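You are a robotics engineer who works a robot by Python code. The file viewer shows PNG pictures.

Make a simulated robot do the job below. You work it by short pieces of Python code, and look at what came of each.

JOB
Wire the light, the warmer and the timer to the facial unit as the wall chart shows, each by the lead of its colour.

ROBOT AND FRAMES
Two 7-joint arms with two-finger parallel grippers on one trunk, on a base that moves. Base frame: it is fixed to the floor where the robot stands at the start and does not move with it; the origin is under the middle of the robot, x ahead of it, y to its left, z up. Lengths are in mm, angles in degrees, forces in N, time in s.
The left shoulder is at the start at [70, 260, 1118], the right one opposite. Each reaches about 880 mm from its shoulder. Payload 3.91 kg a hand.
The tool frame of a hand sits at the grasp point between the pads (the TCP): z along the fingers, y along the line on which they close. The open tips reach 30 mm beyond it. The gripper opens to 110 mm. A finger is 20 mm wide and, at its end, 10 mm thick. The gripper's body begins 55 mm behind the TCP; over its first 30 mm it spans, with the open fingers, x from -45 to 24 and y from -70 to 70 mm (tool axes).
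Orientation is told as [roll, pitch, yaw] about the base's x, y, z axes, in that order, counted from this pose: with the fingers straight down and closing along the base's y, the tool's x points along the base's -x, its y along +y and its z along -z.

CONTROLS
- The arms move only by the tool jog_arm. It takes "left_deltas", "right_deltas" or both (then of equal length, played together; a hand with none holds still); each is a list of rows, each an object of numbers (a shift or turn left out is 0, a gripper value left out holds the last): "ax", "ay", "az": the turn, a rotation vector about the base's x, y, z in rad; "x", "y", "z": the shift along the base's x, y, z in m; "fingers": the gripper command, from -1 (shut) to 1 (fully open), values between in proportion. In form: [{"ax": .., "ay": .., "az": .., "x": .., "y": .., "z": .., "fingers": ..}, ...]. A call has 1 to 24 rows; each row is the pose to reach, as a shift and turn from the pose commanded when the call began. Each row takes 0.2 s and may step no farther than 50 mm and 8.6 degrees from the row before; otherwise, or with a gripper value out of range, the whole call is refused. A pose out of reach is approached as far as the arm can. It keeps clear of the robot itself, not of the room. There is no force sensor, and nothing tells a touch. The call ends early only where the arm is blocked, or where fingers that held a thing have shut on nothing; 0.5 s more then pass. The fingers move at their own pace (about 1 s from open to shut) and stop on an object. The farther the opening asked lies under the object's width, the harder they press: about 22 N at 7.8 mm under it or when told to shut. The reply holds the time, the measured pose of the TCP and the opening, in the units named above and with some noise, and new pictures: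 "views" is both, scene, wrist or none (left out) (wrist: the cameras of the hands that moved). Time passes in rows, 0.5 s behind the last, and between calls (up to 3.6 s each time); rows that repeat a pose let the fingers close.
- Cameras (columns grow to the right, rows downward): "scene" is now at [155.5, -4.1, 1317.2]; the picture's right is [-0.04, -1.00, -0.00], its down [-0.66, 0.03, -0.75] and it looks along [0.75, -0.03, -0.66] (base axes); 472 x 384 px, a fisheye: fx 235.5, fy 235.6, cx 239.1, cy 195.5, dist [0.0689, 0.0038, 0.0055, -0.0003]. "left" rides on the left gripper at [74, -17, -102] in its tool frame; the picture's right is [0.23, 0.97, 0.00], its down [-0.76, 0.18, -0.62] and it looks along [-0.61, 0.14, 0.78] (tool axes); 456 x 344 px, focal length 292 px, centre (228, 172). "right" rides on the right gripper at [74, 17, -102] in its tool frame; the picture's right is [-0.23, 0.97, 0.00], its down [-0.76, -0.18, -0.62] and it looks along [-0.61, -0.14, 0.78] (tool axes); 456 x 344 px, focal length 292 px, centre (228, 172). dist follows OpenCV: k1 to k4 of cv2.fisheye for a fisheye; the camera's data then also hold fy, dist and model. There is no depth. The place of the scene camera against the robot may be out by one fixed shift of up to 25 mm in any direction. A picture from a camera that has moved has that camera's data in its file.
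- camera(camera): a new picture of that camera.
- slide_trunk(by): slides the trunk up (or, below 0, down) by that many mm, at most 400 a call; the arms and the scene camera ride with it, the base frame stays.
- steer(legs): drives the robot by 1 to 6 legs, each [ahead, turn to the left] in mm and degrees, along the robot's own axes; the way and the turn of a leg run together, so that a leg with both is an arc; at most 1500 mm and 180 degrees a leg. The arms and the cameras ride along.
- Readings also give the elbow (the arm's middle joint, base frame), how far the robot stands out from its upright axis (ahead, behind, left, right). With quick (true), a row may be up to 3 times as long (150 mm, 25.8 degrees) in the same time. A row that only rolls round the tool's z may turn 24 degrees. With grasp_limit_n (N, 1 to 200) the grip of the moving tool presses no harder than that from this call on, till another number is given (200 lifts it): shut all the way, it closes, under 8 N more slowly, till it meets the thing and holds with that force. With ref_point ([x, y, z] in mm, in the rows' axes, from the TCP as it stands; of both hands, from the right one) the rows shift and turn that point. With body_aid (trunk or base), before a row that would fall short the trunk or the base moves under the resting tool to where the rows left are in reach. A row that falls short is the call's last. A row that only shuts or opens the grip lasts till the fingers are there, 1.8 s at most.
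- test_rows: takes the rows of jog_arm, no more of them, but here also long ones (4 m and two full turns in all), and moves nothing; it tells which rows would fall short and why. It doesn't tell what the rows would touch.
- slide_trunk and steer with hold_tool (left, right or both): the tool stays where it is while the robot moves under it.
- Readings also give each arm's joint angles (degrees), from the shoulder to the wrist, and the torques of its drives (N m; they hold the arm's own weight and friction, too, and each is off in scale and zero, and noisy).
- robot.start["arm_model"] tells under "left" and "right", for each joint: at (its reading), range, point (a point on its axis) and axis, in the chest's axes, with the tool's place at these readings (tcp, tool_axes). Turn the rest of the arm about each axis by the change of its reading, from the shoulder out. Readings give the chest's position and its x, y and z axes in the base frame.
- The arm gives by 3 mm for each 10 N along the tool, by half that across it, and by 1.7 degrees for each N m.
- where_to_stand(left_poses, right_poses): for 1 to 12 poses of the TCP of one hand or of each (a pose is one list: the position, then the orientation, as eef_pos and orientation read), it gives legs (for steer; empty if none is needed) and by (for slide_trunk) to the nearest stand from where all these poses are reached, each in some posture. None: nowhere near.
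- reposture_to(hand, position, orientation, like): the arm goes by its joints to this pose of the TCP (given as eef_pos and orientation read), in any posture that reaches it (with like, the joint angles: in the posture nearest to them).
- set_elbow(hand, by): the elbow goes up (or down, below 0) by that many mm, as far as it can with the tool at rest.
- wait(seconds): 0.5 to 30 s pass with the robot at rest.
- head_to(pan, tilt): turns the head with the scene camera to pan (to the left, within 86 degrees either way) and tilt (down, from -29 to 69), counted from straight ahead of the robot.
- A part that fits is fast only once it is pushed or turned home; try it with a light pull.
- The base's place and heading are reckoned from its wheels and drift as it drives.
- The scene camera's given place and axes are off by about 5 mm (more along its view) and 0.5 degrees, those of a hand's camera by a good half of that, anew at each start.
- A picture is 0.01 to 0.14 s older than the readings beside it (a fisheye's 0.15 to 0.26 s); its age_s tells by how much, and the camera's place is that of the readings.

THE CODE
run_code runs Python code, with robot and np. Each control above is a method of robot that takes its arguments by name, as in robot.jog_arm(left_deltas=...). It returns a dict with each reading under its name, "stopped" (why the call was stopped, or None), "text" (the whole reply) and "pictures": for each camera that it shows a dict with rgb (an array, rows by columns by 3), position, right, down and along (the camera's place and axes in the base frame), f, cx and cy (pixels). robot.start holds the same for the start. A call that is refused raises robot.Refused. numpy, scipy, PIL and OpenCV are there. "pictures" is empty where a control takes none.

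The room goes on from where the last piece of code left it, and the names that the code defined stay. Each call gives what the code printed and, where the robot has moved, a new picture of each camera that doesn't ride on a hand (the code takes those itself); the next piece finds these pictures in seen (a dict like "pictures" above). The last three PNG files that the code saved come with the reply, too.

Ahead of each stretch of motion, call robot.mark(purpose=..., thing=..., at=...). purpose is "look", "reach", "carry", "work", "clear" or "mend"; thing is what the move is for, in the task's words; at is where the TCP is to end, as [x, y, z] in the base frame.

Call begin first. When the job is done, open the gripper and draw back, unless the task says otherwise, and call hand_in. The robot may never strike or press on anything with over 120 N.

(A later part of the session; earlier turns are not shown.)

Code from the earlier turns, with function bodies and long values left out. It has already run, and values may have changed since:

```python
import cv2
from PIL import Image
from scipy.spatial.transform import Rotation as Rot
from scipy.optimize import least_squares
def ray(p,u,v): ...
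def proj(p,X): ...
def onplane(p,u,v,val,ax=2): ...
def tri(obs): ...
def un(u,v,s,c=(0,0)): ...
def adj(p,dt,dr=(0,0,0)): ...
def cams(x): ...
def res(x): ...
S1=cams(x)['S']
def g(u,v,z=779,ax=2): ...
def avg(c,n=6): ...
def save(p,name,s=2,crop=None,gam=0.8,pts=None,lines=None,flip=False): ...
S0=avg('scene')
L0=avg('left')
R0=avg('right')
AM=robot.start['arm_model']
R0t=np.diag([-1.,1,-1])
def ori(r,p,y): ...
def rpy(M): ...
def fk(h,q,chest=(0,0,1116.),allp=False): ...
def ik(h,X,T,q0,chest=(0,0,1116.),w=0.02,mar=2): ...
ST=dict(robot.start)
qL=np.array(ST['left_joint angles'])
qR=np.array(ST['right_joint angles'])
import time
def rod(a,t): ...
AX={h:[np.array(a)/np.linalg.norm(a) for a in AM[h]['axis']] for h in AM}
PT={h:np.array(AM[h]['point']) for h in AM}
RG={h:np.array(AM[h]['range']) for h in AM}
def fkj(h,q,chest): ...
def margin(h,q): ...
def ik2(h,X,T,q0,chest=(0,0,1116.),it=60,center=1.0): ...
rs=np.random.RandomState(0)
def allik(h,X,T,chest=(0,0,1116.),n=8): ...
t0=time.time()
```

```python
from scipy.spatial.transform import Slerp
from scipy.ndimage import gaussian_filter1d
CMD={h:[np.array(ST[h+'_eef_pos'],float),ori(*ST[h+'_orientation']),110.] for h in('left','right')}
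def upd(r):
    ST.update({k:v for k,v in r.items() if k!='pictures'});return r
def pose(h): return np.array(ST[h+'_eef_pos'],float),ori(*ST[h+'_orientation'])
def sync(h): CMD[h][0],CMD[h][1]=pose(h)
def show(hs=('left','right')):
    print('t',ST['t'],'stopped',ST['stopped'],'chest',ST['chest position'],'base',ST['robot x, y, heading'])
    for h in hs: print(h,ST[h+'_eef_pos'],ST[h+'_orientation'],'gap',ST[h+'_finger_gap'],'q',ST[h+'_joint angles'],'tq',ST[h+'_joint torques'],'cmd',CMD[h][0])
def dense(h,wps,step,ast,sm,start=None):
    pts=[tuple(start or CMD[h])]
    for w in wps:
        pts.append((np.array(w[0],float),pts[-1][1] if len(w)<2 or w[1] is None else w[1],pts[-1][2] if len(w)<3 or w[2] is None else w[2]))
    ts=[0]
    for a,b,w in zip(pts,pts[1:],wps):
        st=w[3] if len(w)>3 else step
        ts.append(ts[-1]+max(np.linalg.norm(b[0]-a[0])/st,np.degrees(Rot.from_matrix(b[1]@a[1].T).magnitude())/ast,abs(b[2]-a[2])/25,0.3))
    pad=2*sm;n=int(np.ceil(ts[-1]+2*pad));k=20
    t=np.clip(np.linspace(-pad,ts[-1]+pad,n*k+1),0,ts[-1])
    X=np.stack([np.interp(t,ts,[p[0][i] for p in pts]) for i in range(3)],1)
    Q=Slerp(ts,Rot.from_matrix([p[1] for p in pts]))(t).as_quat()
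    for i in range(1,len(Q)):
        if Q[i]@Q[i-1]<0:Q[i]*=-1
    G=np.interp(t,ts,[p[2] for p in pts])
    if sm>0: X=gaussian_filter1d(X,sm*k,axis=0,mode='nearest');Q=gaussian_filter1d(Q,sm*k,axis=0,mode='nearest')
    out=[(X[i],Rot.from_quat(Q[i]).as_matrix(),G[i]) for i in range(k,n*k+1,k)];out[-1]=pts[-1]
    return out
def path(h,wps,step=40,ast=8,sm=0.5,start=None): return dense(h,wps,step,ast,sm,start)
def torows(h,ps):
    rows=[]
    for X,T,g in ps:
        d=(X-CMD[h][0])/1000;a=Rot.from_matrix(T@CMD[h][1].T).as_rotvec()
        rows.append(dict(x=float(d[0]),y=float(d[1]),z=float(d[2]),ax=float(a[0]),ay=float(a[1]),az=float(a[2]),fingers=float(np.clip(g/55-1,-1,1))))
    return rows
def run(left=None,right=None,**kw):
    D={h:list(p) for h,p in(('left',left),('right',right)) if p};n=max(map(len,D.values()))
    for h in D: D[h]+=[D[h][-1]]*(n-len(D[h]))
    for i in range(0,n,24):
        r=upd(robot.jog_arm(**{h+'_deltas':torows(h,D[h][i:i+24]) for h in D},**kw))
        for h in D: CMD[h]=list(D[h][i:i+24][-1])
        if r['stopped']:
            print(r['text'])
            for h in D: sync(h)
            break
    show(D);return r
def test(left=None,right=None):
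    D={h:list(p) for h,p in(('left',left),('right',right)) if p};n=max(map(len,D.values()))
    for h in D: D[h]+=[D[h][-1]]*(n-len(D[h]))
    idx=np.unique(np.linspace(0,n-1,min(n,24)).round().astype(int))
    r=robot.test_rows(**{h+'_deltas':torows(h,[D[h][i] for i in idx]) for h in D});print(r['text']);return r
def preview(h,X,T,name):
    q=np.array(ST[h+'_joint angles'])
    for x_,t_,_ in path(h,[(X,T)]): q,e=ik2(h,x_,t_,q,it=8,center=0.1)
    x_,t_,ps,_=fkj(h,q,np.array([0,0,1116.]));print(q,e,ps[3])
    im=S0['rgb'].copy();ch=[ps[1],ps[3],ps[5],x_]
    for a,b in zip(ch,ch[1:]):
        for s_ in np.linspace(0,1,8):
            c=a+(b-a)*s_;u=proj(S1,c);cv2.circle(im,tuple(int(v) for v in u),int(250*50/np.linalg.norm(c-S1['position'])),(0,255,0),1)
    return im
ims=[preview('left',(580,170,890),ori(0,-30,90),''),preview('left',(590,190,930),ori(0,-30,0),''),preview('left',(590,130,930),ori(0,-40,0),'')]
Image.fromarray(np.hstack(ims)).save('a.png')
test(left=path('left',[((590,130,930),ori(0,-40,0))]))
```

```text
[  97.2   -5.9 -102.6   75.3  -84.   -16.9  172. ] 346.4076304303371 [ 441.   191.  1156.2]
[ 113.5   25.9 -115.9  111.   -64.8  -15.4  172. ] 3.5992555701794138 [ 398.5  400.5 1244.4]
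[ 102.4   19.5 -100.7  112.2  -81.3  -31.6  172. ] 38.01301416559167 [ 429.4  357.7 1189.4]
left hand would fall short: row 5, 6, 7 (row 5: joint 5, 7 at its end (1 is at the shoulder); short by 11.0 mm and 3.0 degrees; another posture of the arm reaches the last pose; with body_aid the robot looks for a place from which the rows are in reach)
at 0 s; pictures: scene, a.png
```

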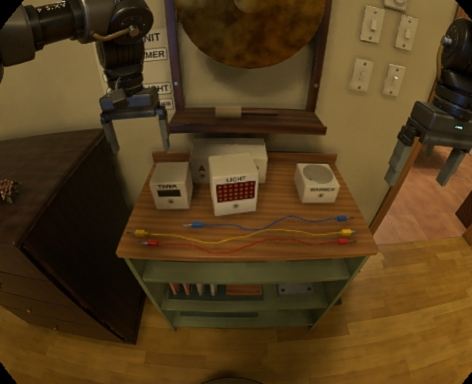

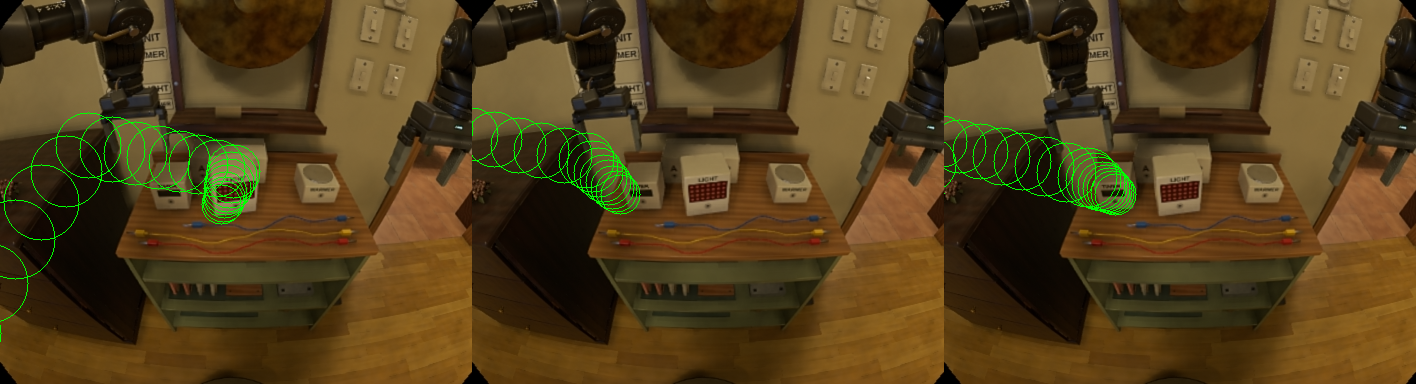

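```python
pl=path('left',[((605,175,935),ori(0,12,-90))])
test(left=pl)
Image.fromarray(preview('left',(605,175,935),ori(0,12,-90),'')).save('a.png')
for ch in [(0,0,1116.),(130,0,1116.),(130,0,1016.),(130,0,1216.)]:
  print('chest',ch)
  for h in('left','right'):
    for n,X,o in [('Lplug',(586,245,805),(0,30,-90)),('Lplug',(619,76,805),(0,30,-90)),('Rplug',(572,-345,805),(0,30,90)),('timer',(665,173,835),(0,30,180)),('A',(795,84,835),(0,30,180)),('C',(795,-38,835),(0,30,180)),('D',(795,-100,835),(0,30,180)),('warm',(680,-305,835),(0,30,180))]:
        r=allik(h,X,ori(*o),ch)
        if r:print(h,n,[(q.round().astype(int).tolist(),int(margin(h,q))) for q in r[:3]])
```

```text
every row is in reach
[ 120.4    1.1 -140.4   78.7  -60.1   35.5   70.6] 2.2352564017233167e-11 [ 408.6  247.7 1286.9]
chest (0, 0, 1116.0)
left Lplug [([101, 2, -137, 75, -76, 13, 68], 7)]
left timer [([98, 21, -114, 88, -57, -20, -24], 26), ([37, -6, 0, 91, -36, -101, -144], 14), ([43, 4, -35, 88, 59, -102, 155], 12)]
left A [([69, -5, -31, 32, -38, -64, -118], 18), ([90, -12, -131, 21, -48, 16, -39], 10), ([66, -20, 1, 31, 39, -63, 155], 2)]
right Lplug [([88, -2, -107, 57, -47, 21, -114], 21)]
right Rplug [([103, 16, -137, 83, -76, 4, 64], 7)]
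right C [([70, -11, -28, 27, -23, -65, -130], 11), ([87, -21, 134, 14, 34, 35, 64], 1)]
right D [([69, -3, -31, 34, -41, -64, -116], 20), ([90, -8, -123, 24, -51, 10, -45], 14), ([64, -19, 0, 35, 40, -65, 154], 3)]
right warm [([93, 38, -107, 86, -55, -18, -44], 28), ([40, 5, -9, 87, 47, -99, 141], 15), ([42, -3, 24, 86, -54, -100, -150], 15)]
chest (130, 0, 1116.0)
left Lplug [([107, 5, -136, 111, -73, 6, 97], 10)]
left Lplug [([104, -18, -133, 83, -75, 23, 92], 4)]
left timer [([105, 21, -123, 119, -62, -30, 5], 21), ([22, -1, -13, 121, -8, -113, -160], 1)]
left A [([98, 8, -114, 81, -60, -18, -17], 24), ([40, -7, -15, 86, -30, -99, -134], 15), ([47, -3, -44, 80, 66, -101, 158], 13)]
left C [([93, -10, -108, 60, -65, -16, -19], 13), ([48, -13, -33, 71, -17, -94, -128], 9), ([50, -21, -42, 60, 65, -89, 161], 1)]
left D [([64, -18, -41, 47, -57, -79, -80], 4), ([55, -19, -37, 57, -29, -88, -111], 4), ([87, -20, -96, 40, -69, -23, -33], 2)]
right Lplug [([83, -17, -98, 69, -52, -2, -94], 5)]
right Lplug [([89, 7, -105, 94, -45, -1, -94], 30)]
right Rplug [([107, 21, -139, 118, -76, -4, 90], 8)]
right timer [([45, -22, -58, 76, 8, -103, -127], 0)]
right A [([88, -17, -97, 45, -69, -24, -30], 6), ([54, -17, -35, 60, -33, -89, -109], 5)]
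right C [([97, 1, -114, 75, -61, -16, -15], 23), ([49, -9, -46, 73, 68, -98, 159], 13)]
right D [([98, 10, -115, 83, -59, -18, -18], 25), ([47, -2, -43, 81, 65, -101, 158], 13)]
right warm [([100, 47, -115, 118, -59, -30, -24], 24), ([25, 18, -18, 119, 43, -113, 160], 1), ([114, -22, 139, 119, 44, -28, 2], 1)]
chest (130, 0, 1016.0)
left Lplug [([122, 6, -135, 117, -71, 18, 95], 11)]
left Lplug [([119, -18, -132, 90, -73, 34, 92], 5)]
left timer [([121, 21, -123, 123, -62, -16, 8], 20)]
left A [([112, 7, -118, 85, -60, -6, -12], 23), ([48, -10, -15, 90, -13, -111, -150], 4)]
left C [([109, -11, -116, 66, -64, -1, -11], 12), ([64, -17, -53, 64, 70, -109, 164], 6), ([54, -17, -28, 76, -10, -105, -138], 5)]
left D [([105, -22, -114, 48, -67, 2, -17], 1), ([59, -22, -32, 64, -8, -100, -133], 0)]
right Lplug [([100, -17, -100, 76, -49, 9, -81], 5)]
right Lplug [([101, 8, -103, 99, -47, 8, -85], 31)]
right Rplug [([123, 21, -139, 124, -75, 8, 88], 8)]
right A [([106, -19, -114, 53, -67, 1, -15], 4), ([58, -21, -32, 67, -7, -102, -136], 2)]
right C [([111, 0, -118, 79, -61, -4, -10], 22), ([50, -12, -22, 86, -9, -109, -147], 5)]
right D [([112, 9, -118, 86, -60, -6, -13], 23), ([47, -10, -13, 92, -14, -111, -152], 3)]
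right warm [([119, 45, -121, 122, -63, -17, -17], 21), ([129, -22, 139, 122, 46, -15, -1], 1)]
chest (130, 0, 1216.0)
left Lplug [([92, 5, -136, 100, -74, -4, 94], 9)]
left Lplug [([88, -19, -135, 69, -78, 13, 87], 4)]
left timer [([87, 24, -117, 110, -60, -42, -8], 24), ([29, 18, -56, 109, 69, -99, 168], 3)]
left A [([81, 9, -106, 72, -56, -29, -30], 27), ([40, 2, -28, 75, -43, -81, -110], 24), ([35, -14, -25, 72, 54, -77, 152], 9)]
left C [([53, -8, -48, 56, -43, -73, -90], 15)]
left D [([58, -17, -54, 41, -37, -67, -90], 6)]
right Lplug [([65, -19, -89, 55, -54, -13, -117], 4)]
right Lplug [([75, 6, -104, 84, -43, -5, -107], 29)]
right Rplug [([92, 21, -137, 106, -75, -13, 87], 8)]
right timer [([43, -20, -58, 64, -31, -88, -89], 2), ([54, -23, -62, 54, -63, -78, -53], 0)]
right A [([56, -14, -52, 46, -37, -69, -92], 9), ([68, -16, -75, 37, -55, -49, -61], 7)]
right C [([81, 2, -107, 66, -57, -28, -28], 24), ([44, -1, -35, 70, -42, -79, -104], 21), ([37, -18, -27, 66, 54, -74, 156], 5)]
right D [([82, 11, -106, 74, -56, -29, -31], 28), ([37, 1, -25, 78, -33, -83, -123], 24), ([34, -12, -23, 74, 54, -78, 151], 10)]
right warm [([75, 48, -98, 109, -54, -41, -41], 29), ([15, 7, -9, 109, 49, -96, 142], 19), ([21, -13, 36, 109, -57, -96, -160], 9)]
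at 0 s; pictures: scene, a.png
```

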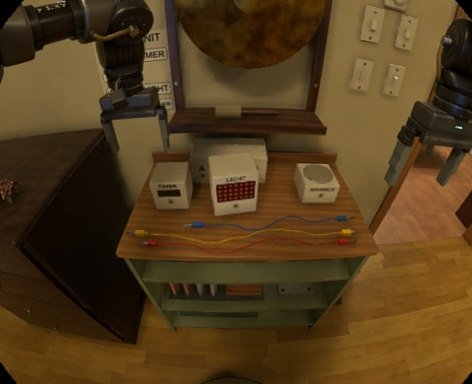

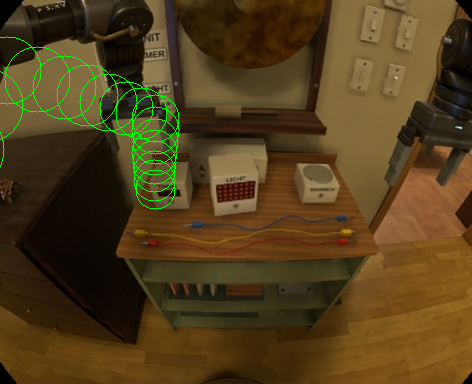

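```python
robot.mark(purpose='look',thing='wall chart',at=[585,205,870])
run(left=path('left',[((598,185,995),ori(0,5,-55),80)]))
L1=avg('left');save(L1,'a.png',3)
run(left=path('left',[((585,205,870),ori(0,28,-90),45)]))
L2=avg('left');save(L2,'b.png',3)
S2=avg('scene');save(S2,'c.png',8,(80,10,200,130))
```

```text
t 2.3 stopped None chest [-0.2, 0.1, 1115.8] base [3.6, 1.6, 0.1]
left [599.4, 184.8, 995.4] [0.0, 4.9, -54.8] gap 79.6 q [123.6, 8.2, -132.7, 76.9, -67.3, 41.3, 97.5] tq [31.46, -0.25, 1.94, -4.66, 0.01, 0.22, -0.06] cmd [598. 185. 995.]
t 4.4 stopped None chest [0.5, 0.3, 1117.8] base [3.6, 1.6, 0.1]
left [585.1, 204.2, 869.5] [-0.1, 28.1, -90.1] gap 44.8 q [111.6, -4.4, -142.6, 78.7, -70.2, 25.4, 72.0] tq [32.4, 1.42, 0.69, -3.36, -0.39, -0.1, -0.1] cmd [585. 205. 870.]
at 4 s; pictures: scene, a.png, b.png, c.png
```

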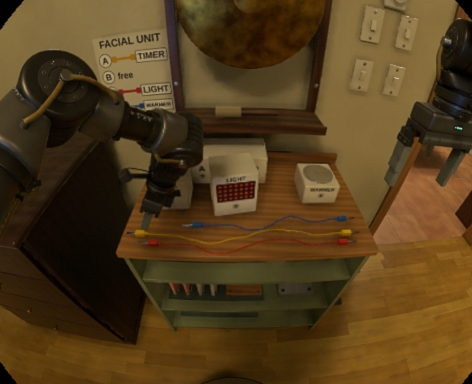

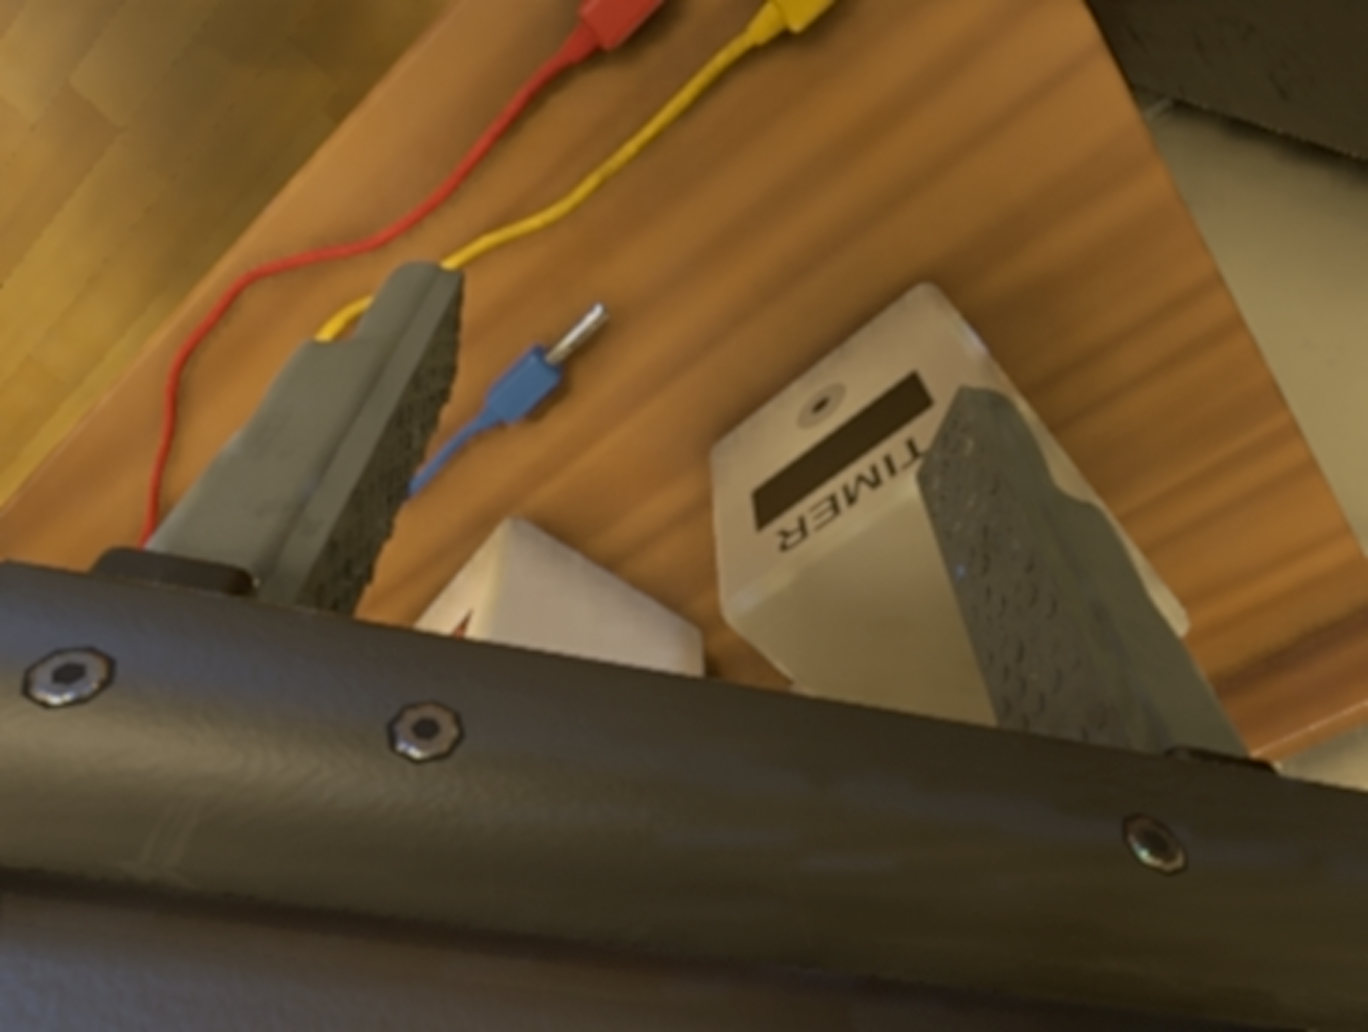

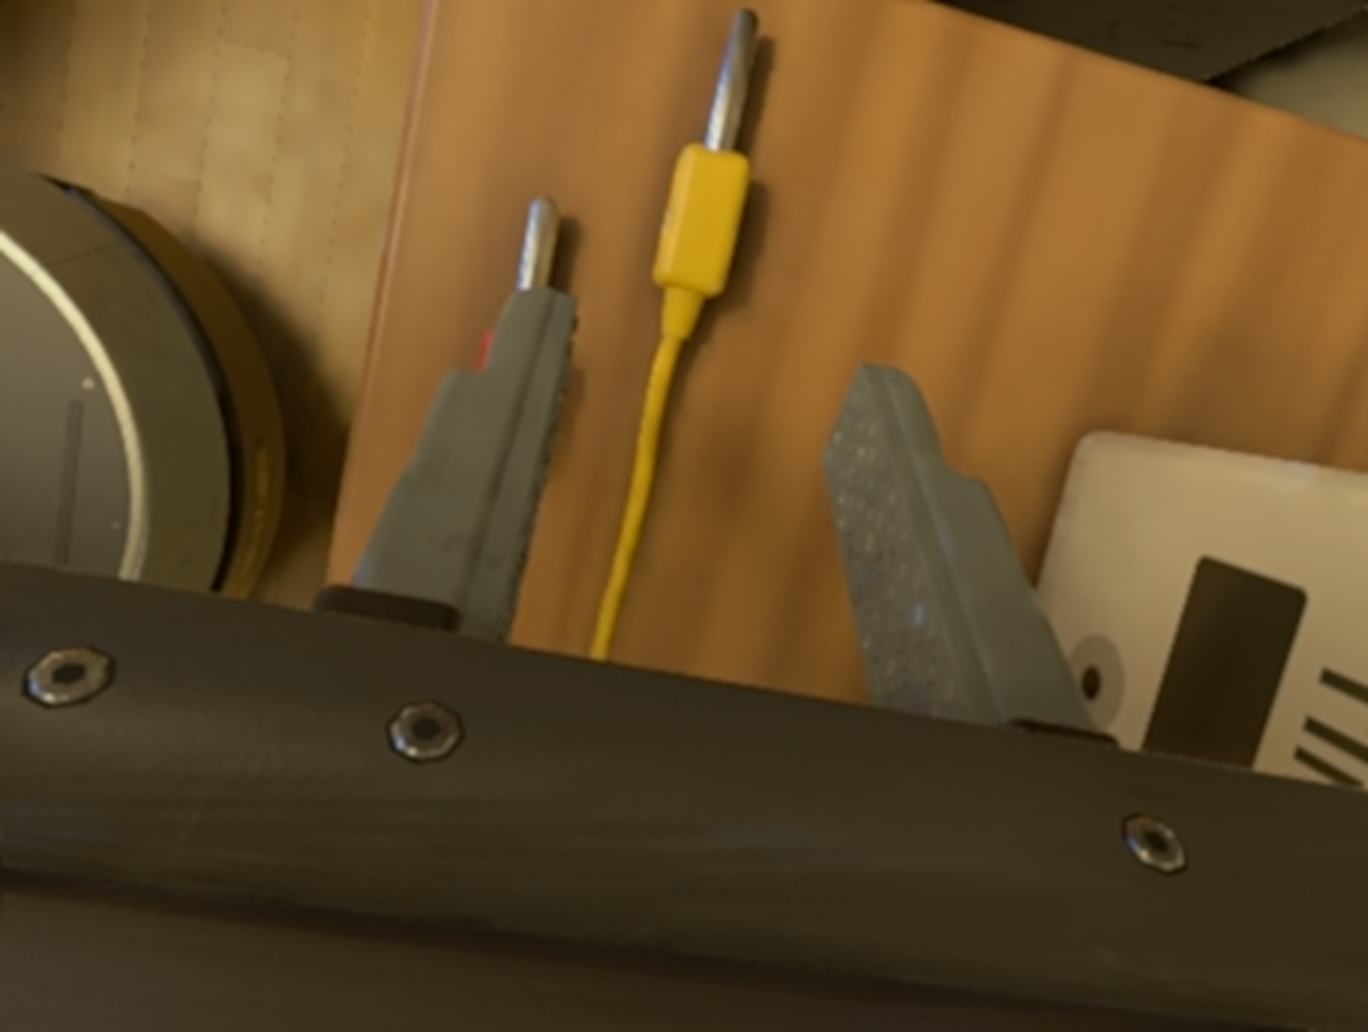

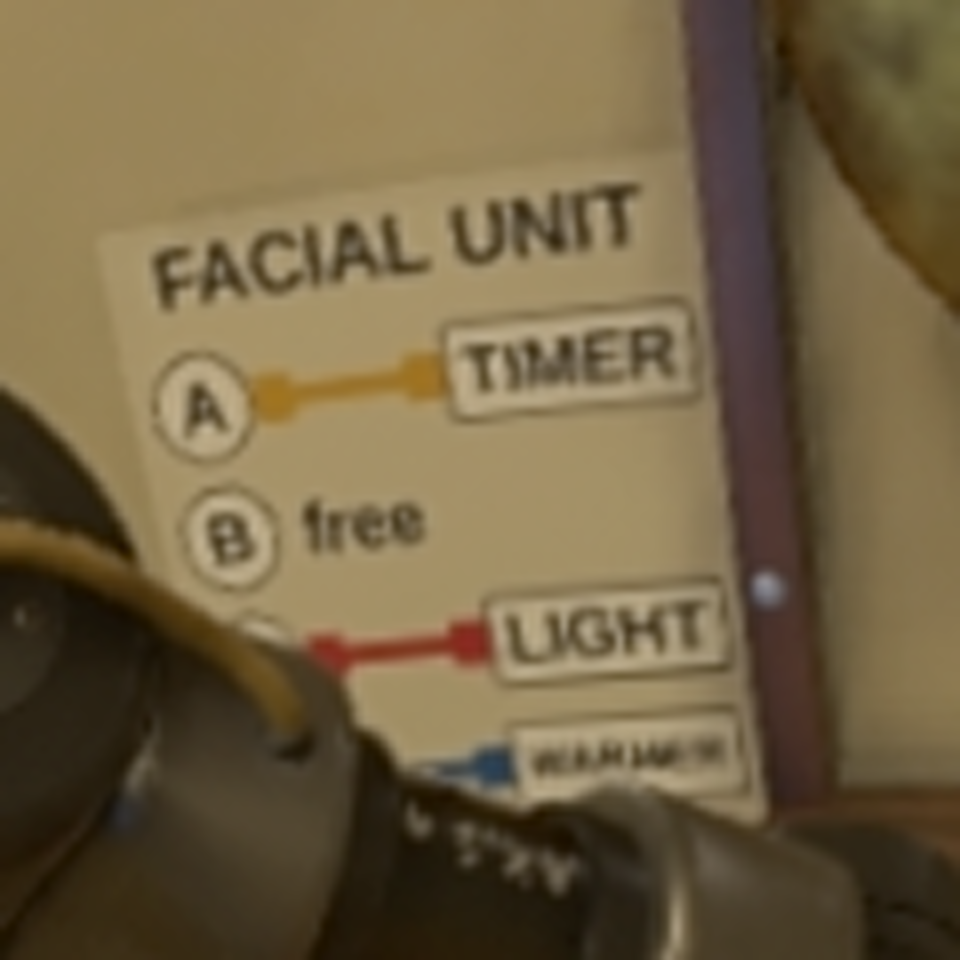

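```python
def axes(p):
    M=np.stack([p['right'],p['down'],p['along']],1);u,_,v=np.linalg.svd(M);return u@v
CAL={k:np.zeros(6) for k in('scene','left','right')}
def cal(p,c=None):
    c=CAL[p['cam']] if c is None else c
    q=dict(p);M=axes(p);q['position']=p['position']+M@c[:3];M=M@Rot.from_rotvec(c[3:]).as_matrix()
    q['right'],q['down'],q['along']=M.T;return q
for p in(S0,S2):p['cam']='scene'
for p in(L0,L1,L2):p['cam']='left'
R0['cam']='right'
_avg=avg
def avg(c,n=6):
    p=_avg(c,n);p['cam']=c
    if c!='scene':p['tcp']=pose(c)
    return p
c6=(110,120)
OB={'timer':[(S0,un(365,489,6,c6)),(L0,un(832,357,4)),(L1,un(821,405,3)),(L2,un(1090,682,3))],
'light':[(S0,un(755,515,6,c6)),(L0,un(166,128,4)),(R0,un(1159,518,4,(150,0)))],
'A':[(S0,un(555,334,6,c6)),(L0,un(540,624,4))],
'warm':[(S0,un(1265,453,6,c6)),(R0,un(496,714,4,(150,0)))],
'bL':[(S0,un(522,628,6,c6)),(L0,un(597,35,4)),(L1,un(523,385,3))],
'yL':[(S0,un(180,679,6,c6)),(L0,un(1173,59,4)),(L2,un(702,220,3))],
'bR':[(S0,un(1392,590,6,c6)),(R0,un(341,566,4,(150,0)))],
'yR':[(S0,un(1419,674,6,c6)),(R0,un(326,451,4,(150,0)))],
'rR':[(S0,un(1398,729,6,c6)),(R0,un(365,366,4,(150,0)))],
'bLt':[(L0,un(749,64,4)),(L1,un(603,308,3))],
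'yLt':[(L0,un(1308,97,4)),(L2,un(747,10,3))],
'd1':[(L0,un(938,409,4)),(L1,un(918,371,3)),(L2,un(1201,554,3))],
'd2':[(L0,un(939,446,4)),(L1,un(933,404,3)),(L2,un(1308,592,3))],
'd3':[(L0,un(717,363,4)),(L1,un(752,492,3))],
'd4':[(L0,un(705,396,4)),(L1,un(757,531,3))],
'rLt':[(S0,un(180,739,6,c6)),(L2,un(545,199,3))]}
def BA(OB,groups,verbose=True):
    names=list(OB);ks=['scene','left','right']
    def res(x):
        C=dict(zip(ks,x[:18].reshape(3,6)));X=dict(zip(names,x[18:].reshape(-1,3)));r=[];cache={}
        for n in names:
            for p,uv in OB[n]:
                if id(p) not in cache:cache[id(p)]=cal(p,C[p['cam']])
                r+=list((proj(cache[id(p)],X[n])-uv)/0.5)
        for k in ks: r+=list(C[k][:3]/(15 if k=='scene' else 2.5))+list(C[k][3:]/(0.007 if k=='scene' else 0.004))
        for g_ in groups:
            zs=np.array([X[n][2] for n in g_]);r+=list((zs-zs.mean())/0.7)
        return np.array(r)
    x0=np.r_[np.concatenate([CAL[k] for k in ks]),np.concatenate([tri([(cal(p),*uv) for p,uv in OB[n]])[0] for n in names])]
    s=least_squares(res,x0,x_scale='jac')
    for k,c in zip(ks,s.x[:18].reshape(3,6)):
        CAL[k]=c;print(k,c[:3],np.degrees(c[3:]).round(2).tolist())
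    print('cost',s.cost,len(s.fun)-len(s.x))
    W=dict(zip(names,s.x[18:].reshape(-1,3)))
    if verbose:
        for n in names:print(n,W[n],np.array([np.linalg.norm(proj(cal(p),W[n])-uv) for p,uv in OB[n]]))
    return W
GR=[('bL','yL','bR','yR','rR','bLt','yLt','rLt')]
W=BA(OB,GR)
S1=cal(S0)
for z in (776,779):
  print(z,'light L side',onplane(cal(L1),*un(512,514,3),z),onplane(cal(L1),*un(702,628,3),z),onplane(cal(L0),*un(428,120,4),z),onplane(cal(L0),*un(0,88,4),z))
print('light top FL',tri([(S1,*un(604,345,6,c6)),(cal(L0),*un(215,280,4))]))
for z in (925,930): print('light top',z,g(592,220,z),g(838,198,z),g(604,345,z),g(888,315,z))
```

```text
scene [14.3  5.3 12.5] [-0.24, 0.15, -0.4]
left [-2.2 -3.6  6.1] [-0.07, -0.22, -0.28]
right [ 0.1 -0.  -0.6] [0.02, 0.01, 0.15]
cost 17.857709299738723 38
timer [688.4 171.8 814.9] [0.3 0.4 0.6 0.3]
light [666.  -28.1 812.5] [0.5 0.1 0.2]
A [816.2  83.7 816.9] [0. 0.]
warm [ 708.2 -307.1  811.4] [0. 0.]
bL [619.4  86.  785. ] [0.4 0.1 0.1]
yL [586.2 253.4 785. ] [0.7 0.4 0.3]
bR [ 628.6 -363.2  784.8] [0.2 0.1]
yR [ 571.5 -357.3  784.8] [0.2 0.1]
rR [ 538.6 -333.8  784.8] [0.2 0.1]
bLt [617.4 130.7 784.9] [0.4 0.4]
yLt [586.8 297.5 784.9] [0.2 0.1]
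d1 [689.8 206.5 833.9] [0.3 0.7 0.4]
d2 [687.1 206.5 862.8] [0.5 0.6 0.2]
d3 [690.9 137.  832.5] [0. 0.]
d4 [690.7 136.8 856.8] [0.1 0.1]
rLt [551.4 250.  784.6] [1.1 0.2]
776 light L side [660.1  32.6 776. ] [765.6  51.  776. ] [657.7  33.6 776. ] [678.8 -96.  776. ]
779 light L side [659.   34.4 779. ] [763.6  52.6 779. ] [656.8  34.6 779. ] [677.8 -94.1 779. ]
light top FL (array([653.6,  38.3, 930.1]), array([1.4, 1.4]))
light top 925 [766.6  50.7 925. ] [783.9 -74.3 925. ] [662.1  38.3 925. ] [681.2 -90.2 925. ]
light top 930 [758.6  49.8 930. ] [775.7 -73.6 930. ] [655.5  37.5 930. ] [674.4 -89.2 930. ]
at 4 s; pictures: none, as the robot has not moved
```

```python
import itertools
def boxl(lo,hi,X=np.zeros(3),T=np.eye(3)):
    C=np.array(list(itertools.product(*zip(lo,hi))),float);Cw=C@T.T+X
    return [(Cw[i],Cw[j]) for i in range(8) for j in range(i) if (C[i]!=C[j]).sum()==1]
def handl(h,X,T):
    s=-1 if h=='left' else 1
    return boxl((-45,-70,-85),(24,70,-55),X,T)+boxl((56,17*s-16,-122),(94,17*s+16,-86),X,T)
save(cal(S2),'a.png',9,(105,100,225,240),gam=0.55,lines=handl('left',*pose('left')))
save(cal(S0),'b.png',9,(85,30,190,160),gam=0.55,lines=handl('left',np.array([604.6,183.4,1078.3]),ori(0,0,0)))
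save(cal(S0),'c.png',9,(370,60,472,200),gam=0.55,lines=handl('right',*pose('right')))
```

```text
at 4 s; pictures: a.png, b.png, c.png
```

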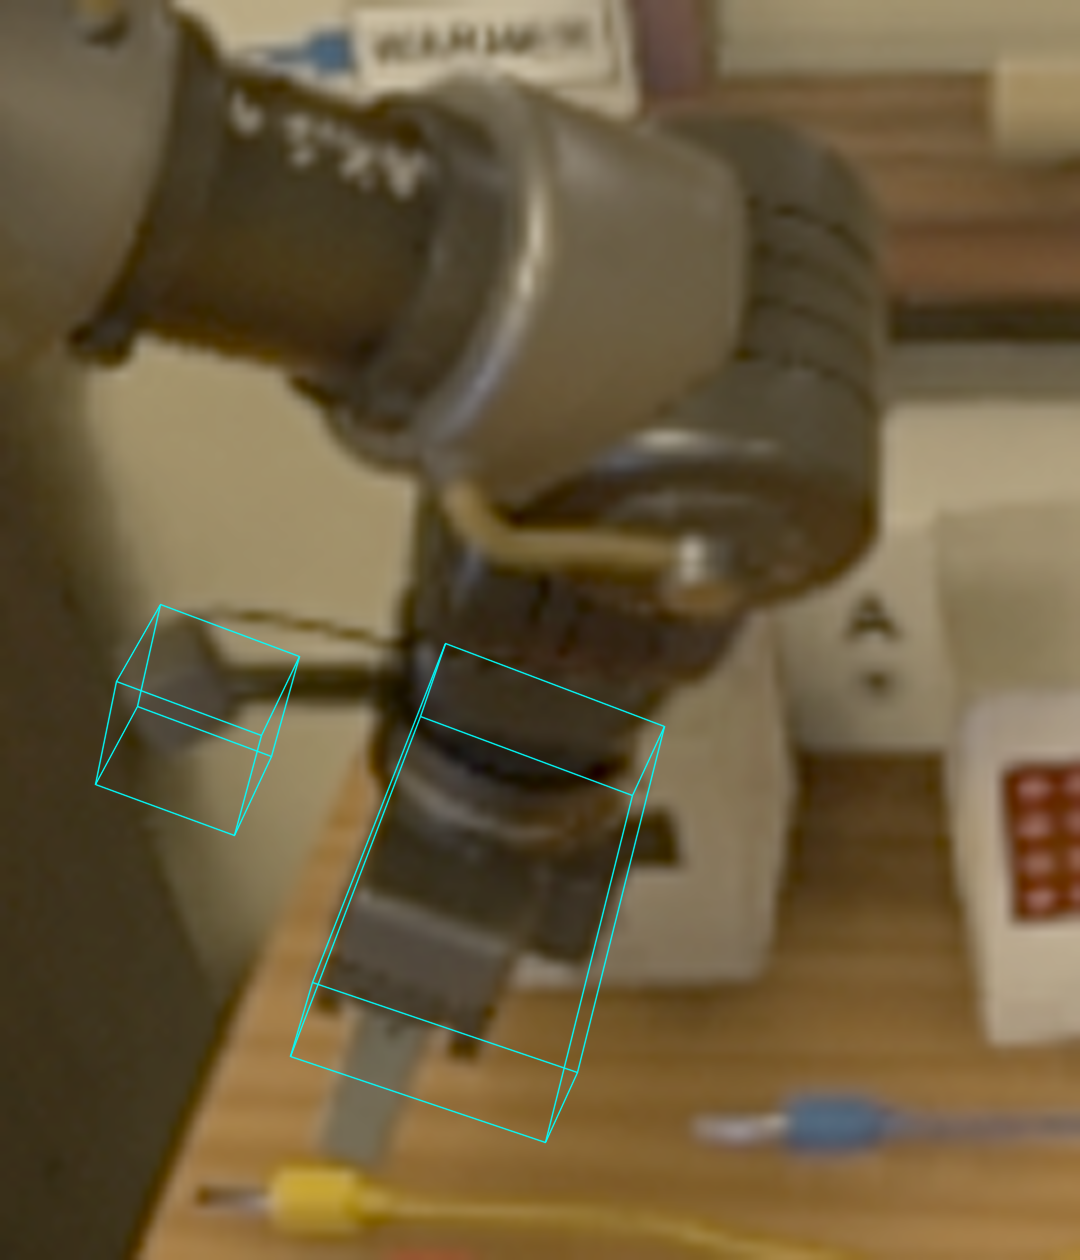

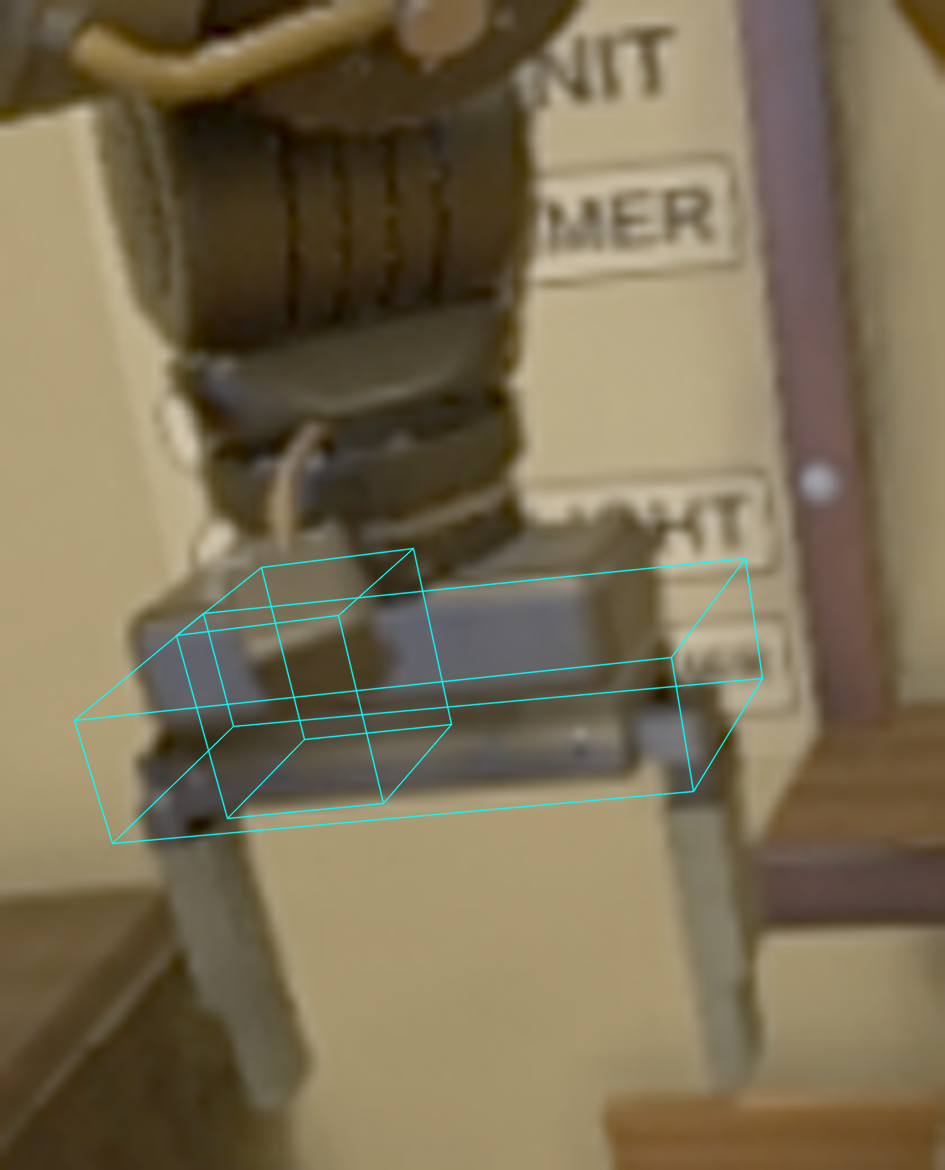

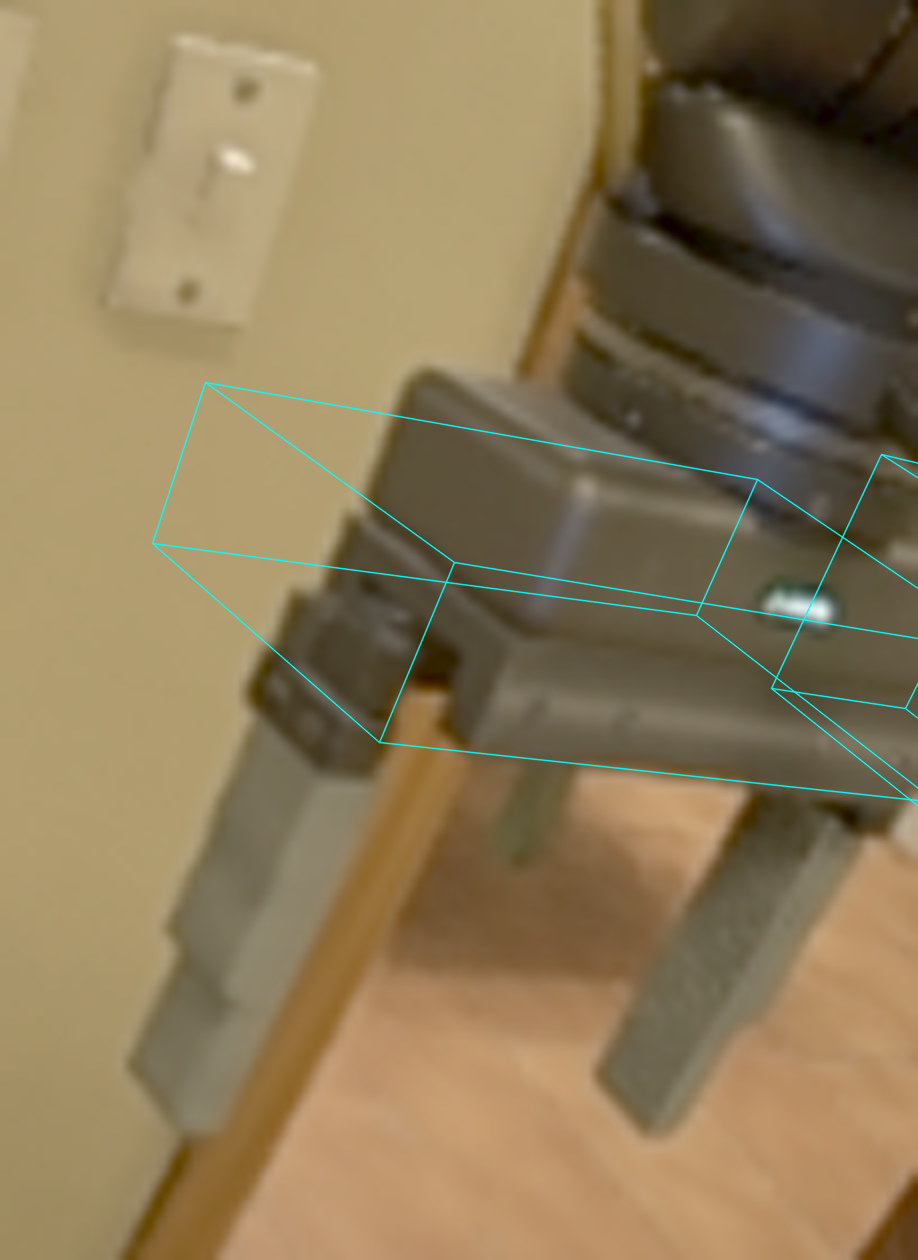

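```python
ZT=778.
OBS={'timer':[744,171,110,110,ZT,890,-1.4],'light':[720,-21,110,130,ZT,930,9.],'warmer':[768,-308,120,120,ZT,854,-1.4],'unit':[880,-8,130,260,ZT,887,-1.4],
'table':[735,-70,465,755,700,ZT,-1.4],'shelf':[915,-75,110,530,955,995,-1.4],'wall':[1010,-70,120,2000,990,2000,-1.4],'dresser':[650,640,640,560,0,950,-1.4]}
def sdf(Pp,b):
    c,s_=np.cos(np.radians(b[6])),np.sin(np.radians(b[6]));d=Pp-[b[0],b[1],(b[4]+b[5])/2]
    d=np.abs(np.stack([d[:,0]*c+d[:,1]*s_,-d[:,0]*s_+d[:,1]*c,d[:,2]],1))-[b[2]/2,b[3]/2,(b[5]-b[4])/2]
    return np.linalg.norm(np.maximum(d,0),axis=1)+np.minimum(d.max(1),0)
def grid(lo,hi,st=9): return np.array(list(itertools.product(*[np.linspace(a,b,max(2,int((b-a)/st)+1)) for a,b in zip(lo,hi)])))
_body=np.r_[grid((-24,-57,-100),(24,57,-55)),grid((-45,-45,-110),(-24,45,-62)),[[44*np.cos(a),44*np.sin(a),z] for a in np.linspace(0,6.28,24) for z in range(-160,-99,10)]]
_f=np.r_[grid((-10,0,5),(10,10,30),5),grid((-14,0,-55),(14,15,5),7),grid((-20,0,-70),(20,15,-55))]
def parts(h,g_):
    s_=-1 if h=='left' else 1;f=_f+[0,g_/2,0]
    return {'fing':np.r_[f,f*[1,-1,1]],'body':_body,'cam':grid((56,17*s_-16,-125),(94,17*s_+16,-88))}
def clear(h,X,T,g_=14,obs=None,ps=None,k=3):
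    out=[]
    Pw={n:(p@T.T+X,0) for n,p in parts(h,g_).items()};Pw['wrist']=(np.array([X-190*T[:,2]]),62)
    if ps is not None: Pw['arm']=(np.r_[np.linspace(ps[3],ps[4],8),np.linspace(ps[4],ps[5],3)],60)
    for on,b in (obs or OBS).items():
        for n,(p,r) in Pw.items(): out.append((round(float(sdf(p,b).min()-r)),n,on))
    return sorted(out)[:k]
Rx=lambda a:rod([1,0,0],np.radians(a));Ry=lambda a:rod([0,1,0],np.radians(a));Rz=lambda a:rod([0,0,1],np.radians(a))
def Tp(yaw,tilt,roll=0): return Rz(yaw)@Rx(roll)@ori(0,tilt,180)   # yaw of the pin; roll>0 leans the hand to the right
def at(Pc,T,d=24): return np.array(Pc,float)-d*T[:,2]
print([onplane(S1,*un(u,v,3),z) for u,v,z in[(408,1030,0),(312,388,930),(55,735,930)]])
park=dict(OBS);park['light']=[720,-145,110,130,ZT,930,3.]
fin=dict(OBS);fin['light']=[685,3,110,130,ZT,930,3.]
for n,h,Pc,ob,rolls in[('A','right',(816,84,814),park,(0,15,25,35)),('C','left',(813,-36,814),park,(0,-15,-25,-35)),('D','right',(812,-96,814),fin,(0,15,25,35))]:
    for tilt in(30,):
        for ro in rolls:
            T=Tp(-1.4,tilt,ro)
            print(n,tilt,ro,[clear(h,at(np.array(Pc)-[b,0,0],T),T,g_,ob,k=2) for b,g_ in((19,22),(55,14),(80,14))])
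def tobase(X,T,b):
    M=Rz(-b[2]);return M@(np.array(X)-[b[0],b[1],0]),M@T
jobs=[('left','yL',(586,250,786),Tp(90,30)),('left','timer',(660,172,814),Tp(0,30)),('left','rL',(551,204,786),Tp(90,30)),('left','C',(794,-36,814),Tp(0,30,-22)),('left','push',(720,-75,830),Tp(-90,20)),
('right','bL',(619,82,786),Tp(90,30)),('right','warm',(650,-307,814),Tp(0,30)),('right','yR',(571,-353,786),Tp(-90,30)),('right','rR',(538,-330,786),Tp(-90,30)),('right','A',(797,84,814),Tp(0,30,30)),('right','D',(793,-96,814),Tp(0,30,30)),('right','light',(600,-145,814),Tp(3,30)),
('right','steadyT',(770,150,890),Tp(60,30)),('left','steadyL',(740,-110,930),Tp(-60,30)),('left','steadyW',(770,-260,854),Tp(-60,30))]
for b in[(120,0,0),(150,0,0),(150,-10,-6)]:
    print(b,[(n,[int(margin(h,q)) for q in allik(h,*tobase(at(Pc,T),T,b),n=5) if q[2]<-50][:1]) for h,n,Pc,T in jobs])
```

```text
[array([449.5, 517.9,   0. ]), array([1007. ,  507.4,  930. ]), array([418.5, 500. , 930. ])]
A 30 0 [[(-20, 'body', 'timer'), (5, 'fing', 'timer')], [(-15, 'body', 'timer'), (10, 'fing', 'timer')], [(-5, 'body', 'timer'), (10, 'fing', 'timer')]]
A 30 15 [[(-7, 'body', 'timer'), (8, 'fing', 'timer')], [(-7, 'body', 'timer'), (12, 'fing', 'timer')], [(3, 'body', 'timer'), (13, 'fing', 'timer')]]
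A 30 25 [[(3, 'body', 'timer'), (7, 'fing', 'timer')], [(4, 'body', 'timer'), (12, 'fing', 'timer')], [(8, 'body', 'timer'), (12, 'fing', 'timer')]]
A 30 35 [[(8, 'fing', 'timer'), (9, 'fing', 'unit')], [(11, 'wrist', 'light'), (12, 'fing', 'timer')], [(12, 'fing', 'timer'), (18, 'fing', 'table')]]
C 30 0 [[(-14, 'body', 'light'), (9, 'fing', 'unit')], [(-14, 'body', 'light'), (20, 'fing', 'light')], [(-12, 'body', 'light'), (21, 'fing', 'light')]]
C 30 -15 [[(4, 'body', 'light'), (9, 'fing', 'unit')], [(6, 'body', 'light'), (22, 'fing', 'table')], [(7, 'body', 'light'), (22, 'fing', 'table')]]
C 30 -25 [[(9, 'fing', 'unit'), (17, 'body', 'light')], [(19, 'body', 'light'), (20, 'fing', 'table')], [(20, 'body', 'light'), (20, 'fing', 'table')]]
C 30 -35 [[(9, 'fing', 'unit'), (16, 'fing', 'table')], [(18, 'fing', 'table'), (23, 'fing', 'light')], [(18, 'fing', 'table'), (24, 'fing', 'light')]]
D 30 0 [[(-23, 'body', 'light'), (8, 'fing', 'unit')], [(-25, 'body', 'light'), (11, 'fing', 'light')], [(-26, 'body', 'light'), (9, 'fing', 'light')]]
D 30 15 [[(-5, 'body', 'light'), (8, 'fing', 'unit')], [(-7, 'body', 'light'), (17, 'fing', 'light')], [(-9, 'body', 'light'), (16, 'fing', 'light')]]
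D 30 25 [[(7, 'body', 'light'), (8, 'fing', 'unit')], [(5, 'body', 'light'), (19, 'fing', 'light')], [(4, 'body', 'light'), (16, 'fing', 'light')]]
D 30 35 [[(8, 'fing', 'unit'), (16, 'fing', 'table')], [(18, 'fing', 'table'), (19, 'body', 'light')], [(16, 'fing', 'light'), (17, 'body', 'light')]]
(120, 0, 0) [('yL', [10]), ('timer', [21]), ('rL', []), ('C', [29]), ('push', []), ('bL', [31]), ('warm', [19]), ('yR', []), ('rR', [8]), ('A', [27]), ('D', [36]), ('light', [12]), ('steadyT', [12]), ('steadyL', [21]), ('steadyW', [])]
(150, 0, 0) [('yL', [11]), ('timer', []), ('rL', [13]), ('C', [30]), ('push', [21]), ('bL', [32]), ('warm', [13]), ('yR', [8]), ('rR', [8]), ('A', [28]), ('D', [45]), ('light', [6]), ('steadyT', [15]), ('steadyL', [23]), ('steadyW', [])]
(150, -10, -6) [('yL', [9]), ('timer', [10]), ('rL', [12]), ('C', [35]), ('push', [32]), ('bL', [22]), ('warm', [18]), ('yR', []), ('rR', []), ('A', [19]), ('D', [33]), ('light', [12]), ('steadyT', [4]), ('steadyL', [32]), ('steadyW', [6])]
at 4 s; pictures: none, as the robot has not moved
```

```python
OBS['dresser']=[700,780,620,560,0,950,-1.4]
X=(440,-230,1010);T=Tp(70,30)
q,e=ik2('right',X,T,[110,30,-115,110,-50,10,-80]);print(q,e)
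robot.mark(purpose='reach',thing='leads',at=[570,-230,1010])
r=upd(robot.reposture_to(hand='right',position=list(X),orientation=[float(a) for a in rpy(T)],like=[float(a) for a in q]))
print(r['text']);CMD['right'][:2]=[np.array(X,float),T]
```

```text
[ 123.8   56.7 -107.6  130.8  -55.2   17.1  -77.6] 2.8202005542177693e-12
t: 9.6
left_eef_pos: [585.3, 203.9, 869.6]
left_orientation: [-0.1, 28.0, -90.1]
left_finger_gap: 44.8
left_joint angles: [111.8, -4.3, -142.6, 78.8, -70.2, 25.5, 72.1]
left_joint torques: [31.29, 0.93, 0.54, -3.33, -0.55, 0.02, -0.09]
left_elbow: [427.3, 214.2, 1233.8]
right_eef_pos: [440.0, -229.7, 1010.2]
right_orientation: [0.0, 29.9, -109.8]
right_finger_gap: 110.0
right_joint angles: [120.4, 57.2, -103.0, 130.8, -57.8, 16.9, -77.8]
right_joint torques: [9.87, -3.71, 6.56, -1.93, 0.75, -0.13, 0.04]
right_elbow: [269.6, -561.0, 1226.9]
trunk travel left (down, up): [-628.0, 312.0]
robot x, y, heading: [3.6, 1.6, 0.1]
stands out: [642.0, 284.0, 323.0, 633.0]
chest position: [0.7, 0.1, 1118.1]
chest axes: [[1.0, 0.0, -0.0003], [0.0, 1.0, 0.0003], [0.0003, -0.0003, 1.0]]
head pan, tilt: [-2.2, 41.5]
at 10 s; pictures: scene
```

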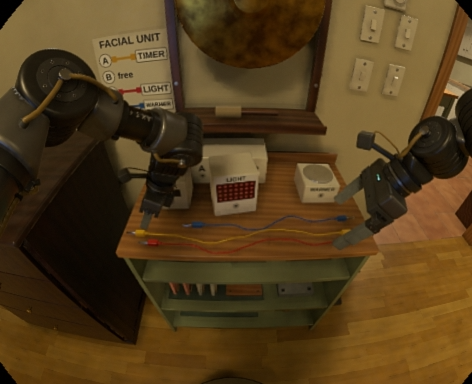

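```python
R1=avg('right');L3=avg('left')
robot.mark(purpose='reach',thing='yellow lead',at=[585,205,870])
r=upd(robot.steer(legs=[[130,0]],hold_tool='left'));print(r['text'])
sync('left');sync('right')
R2=avg('right');L4=avg('left');S3=avg('scene')
save(R2,'a.png',3);save(cal(L4),'b.png',3,pts=[W[k] for k in('yL','yLt','timer','d1','d2','rLt')]);save(cal(S3),'c.png',3,pts=W.values())
```

```text
t: 12.6
left_eef_pos: [582.5, 203.3, 869.0]
left_orientation: [-0.2, 28.0, -90.0]
left_finger_gap: 44.8
left_joint angles: [116.0, 2.3, -132.1, 113.3, -71.5, 15.6, 98.7]
left_joint torques: [26.14, 1.31, 1.61, -1.83, -0.55, 0.34, -0.12]
left_elbow: [543.8, 253.3, 1266.2]
right_eef_pos: [567.1, -230.3, 1008.8]
right_orientation: [-0.1, 29.9, -109.8]
right_finger_gap: 110.0
right_joint angles: [120.4, 57.2, -102.9, 130.9, -57.8, 16.8, -77.7]
right_joint torques: [10.47, -3.19, 6.7, -2.06, 0.78, 0.01, 0.01]
right_elbow: [396.3, -560.8, 1230.5]
trunk travel left (down, up): [-628.0, 312.0]
robot x, y, heading: [124.7, -2.4, 0.0]
stands out: [513.0, 284.0, 332.0, 633.0]
chest position: [127.0, -1.3, 1117.9]
chest axes: [[1.0, 0.0007, -0.0013], [-0.0007, 1.0, 0.0002], [0.0013, -0.0002, 1.0]]
head pan, tilt: [-2.2, 41.5]
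at 13 s; pictures: scene, a.png, b.png, c.png
```

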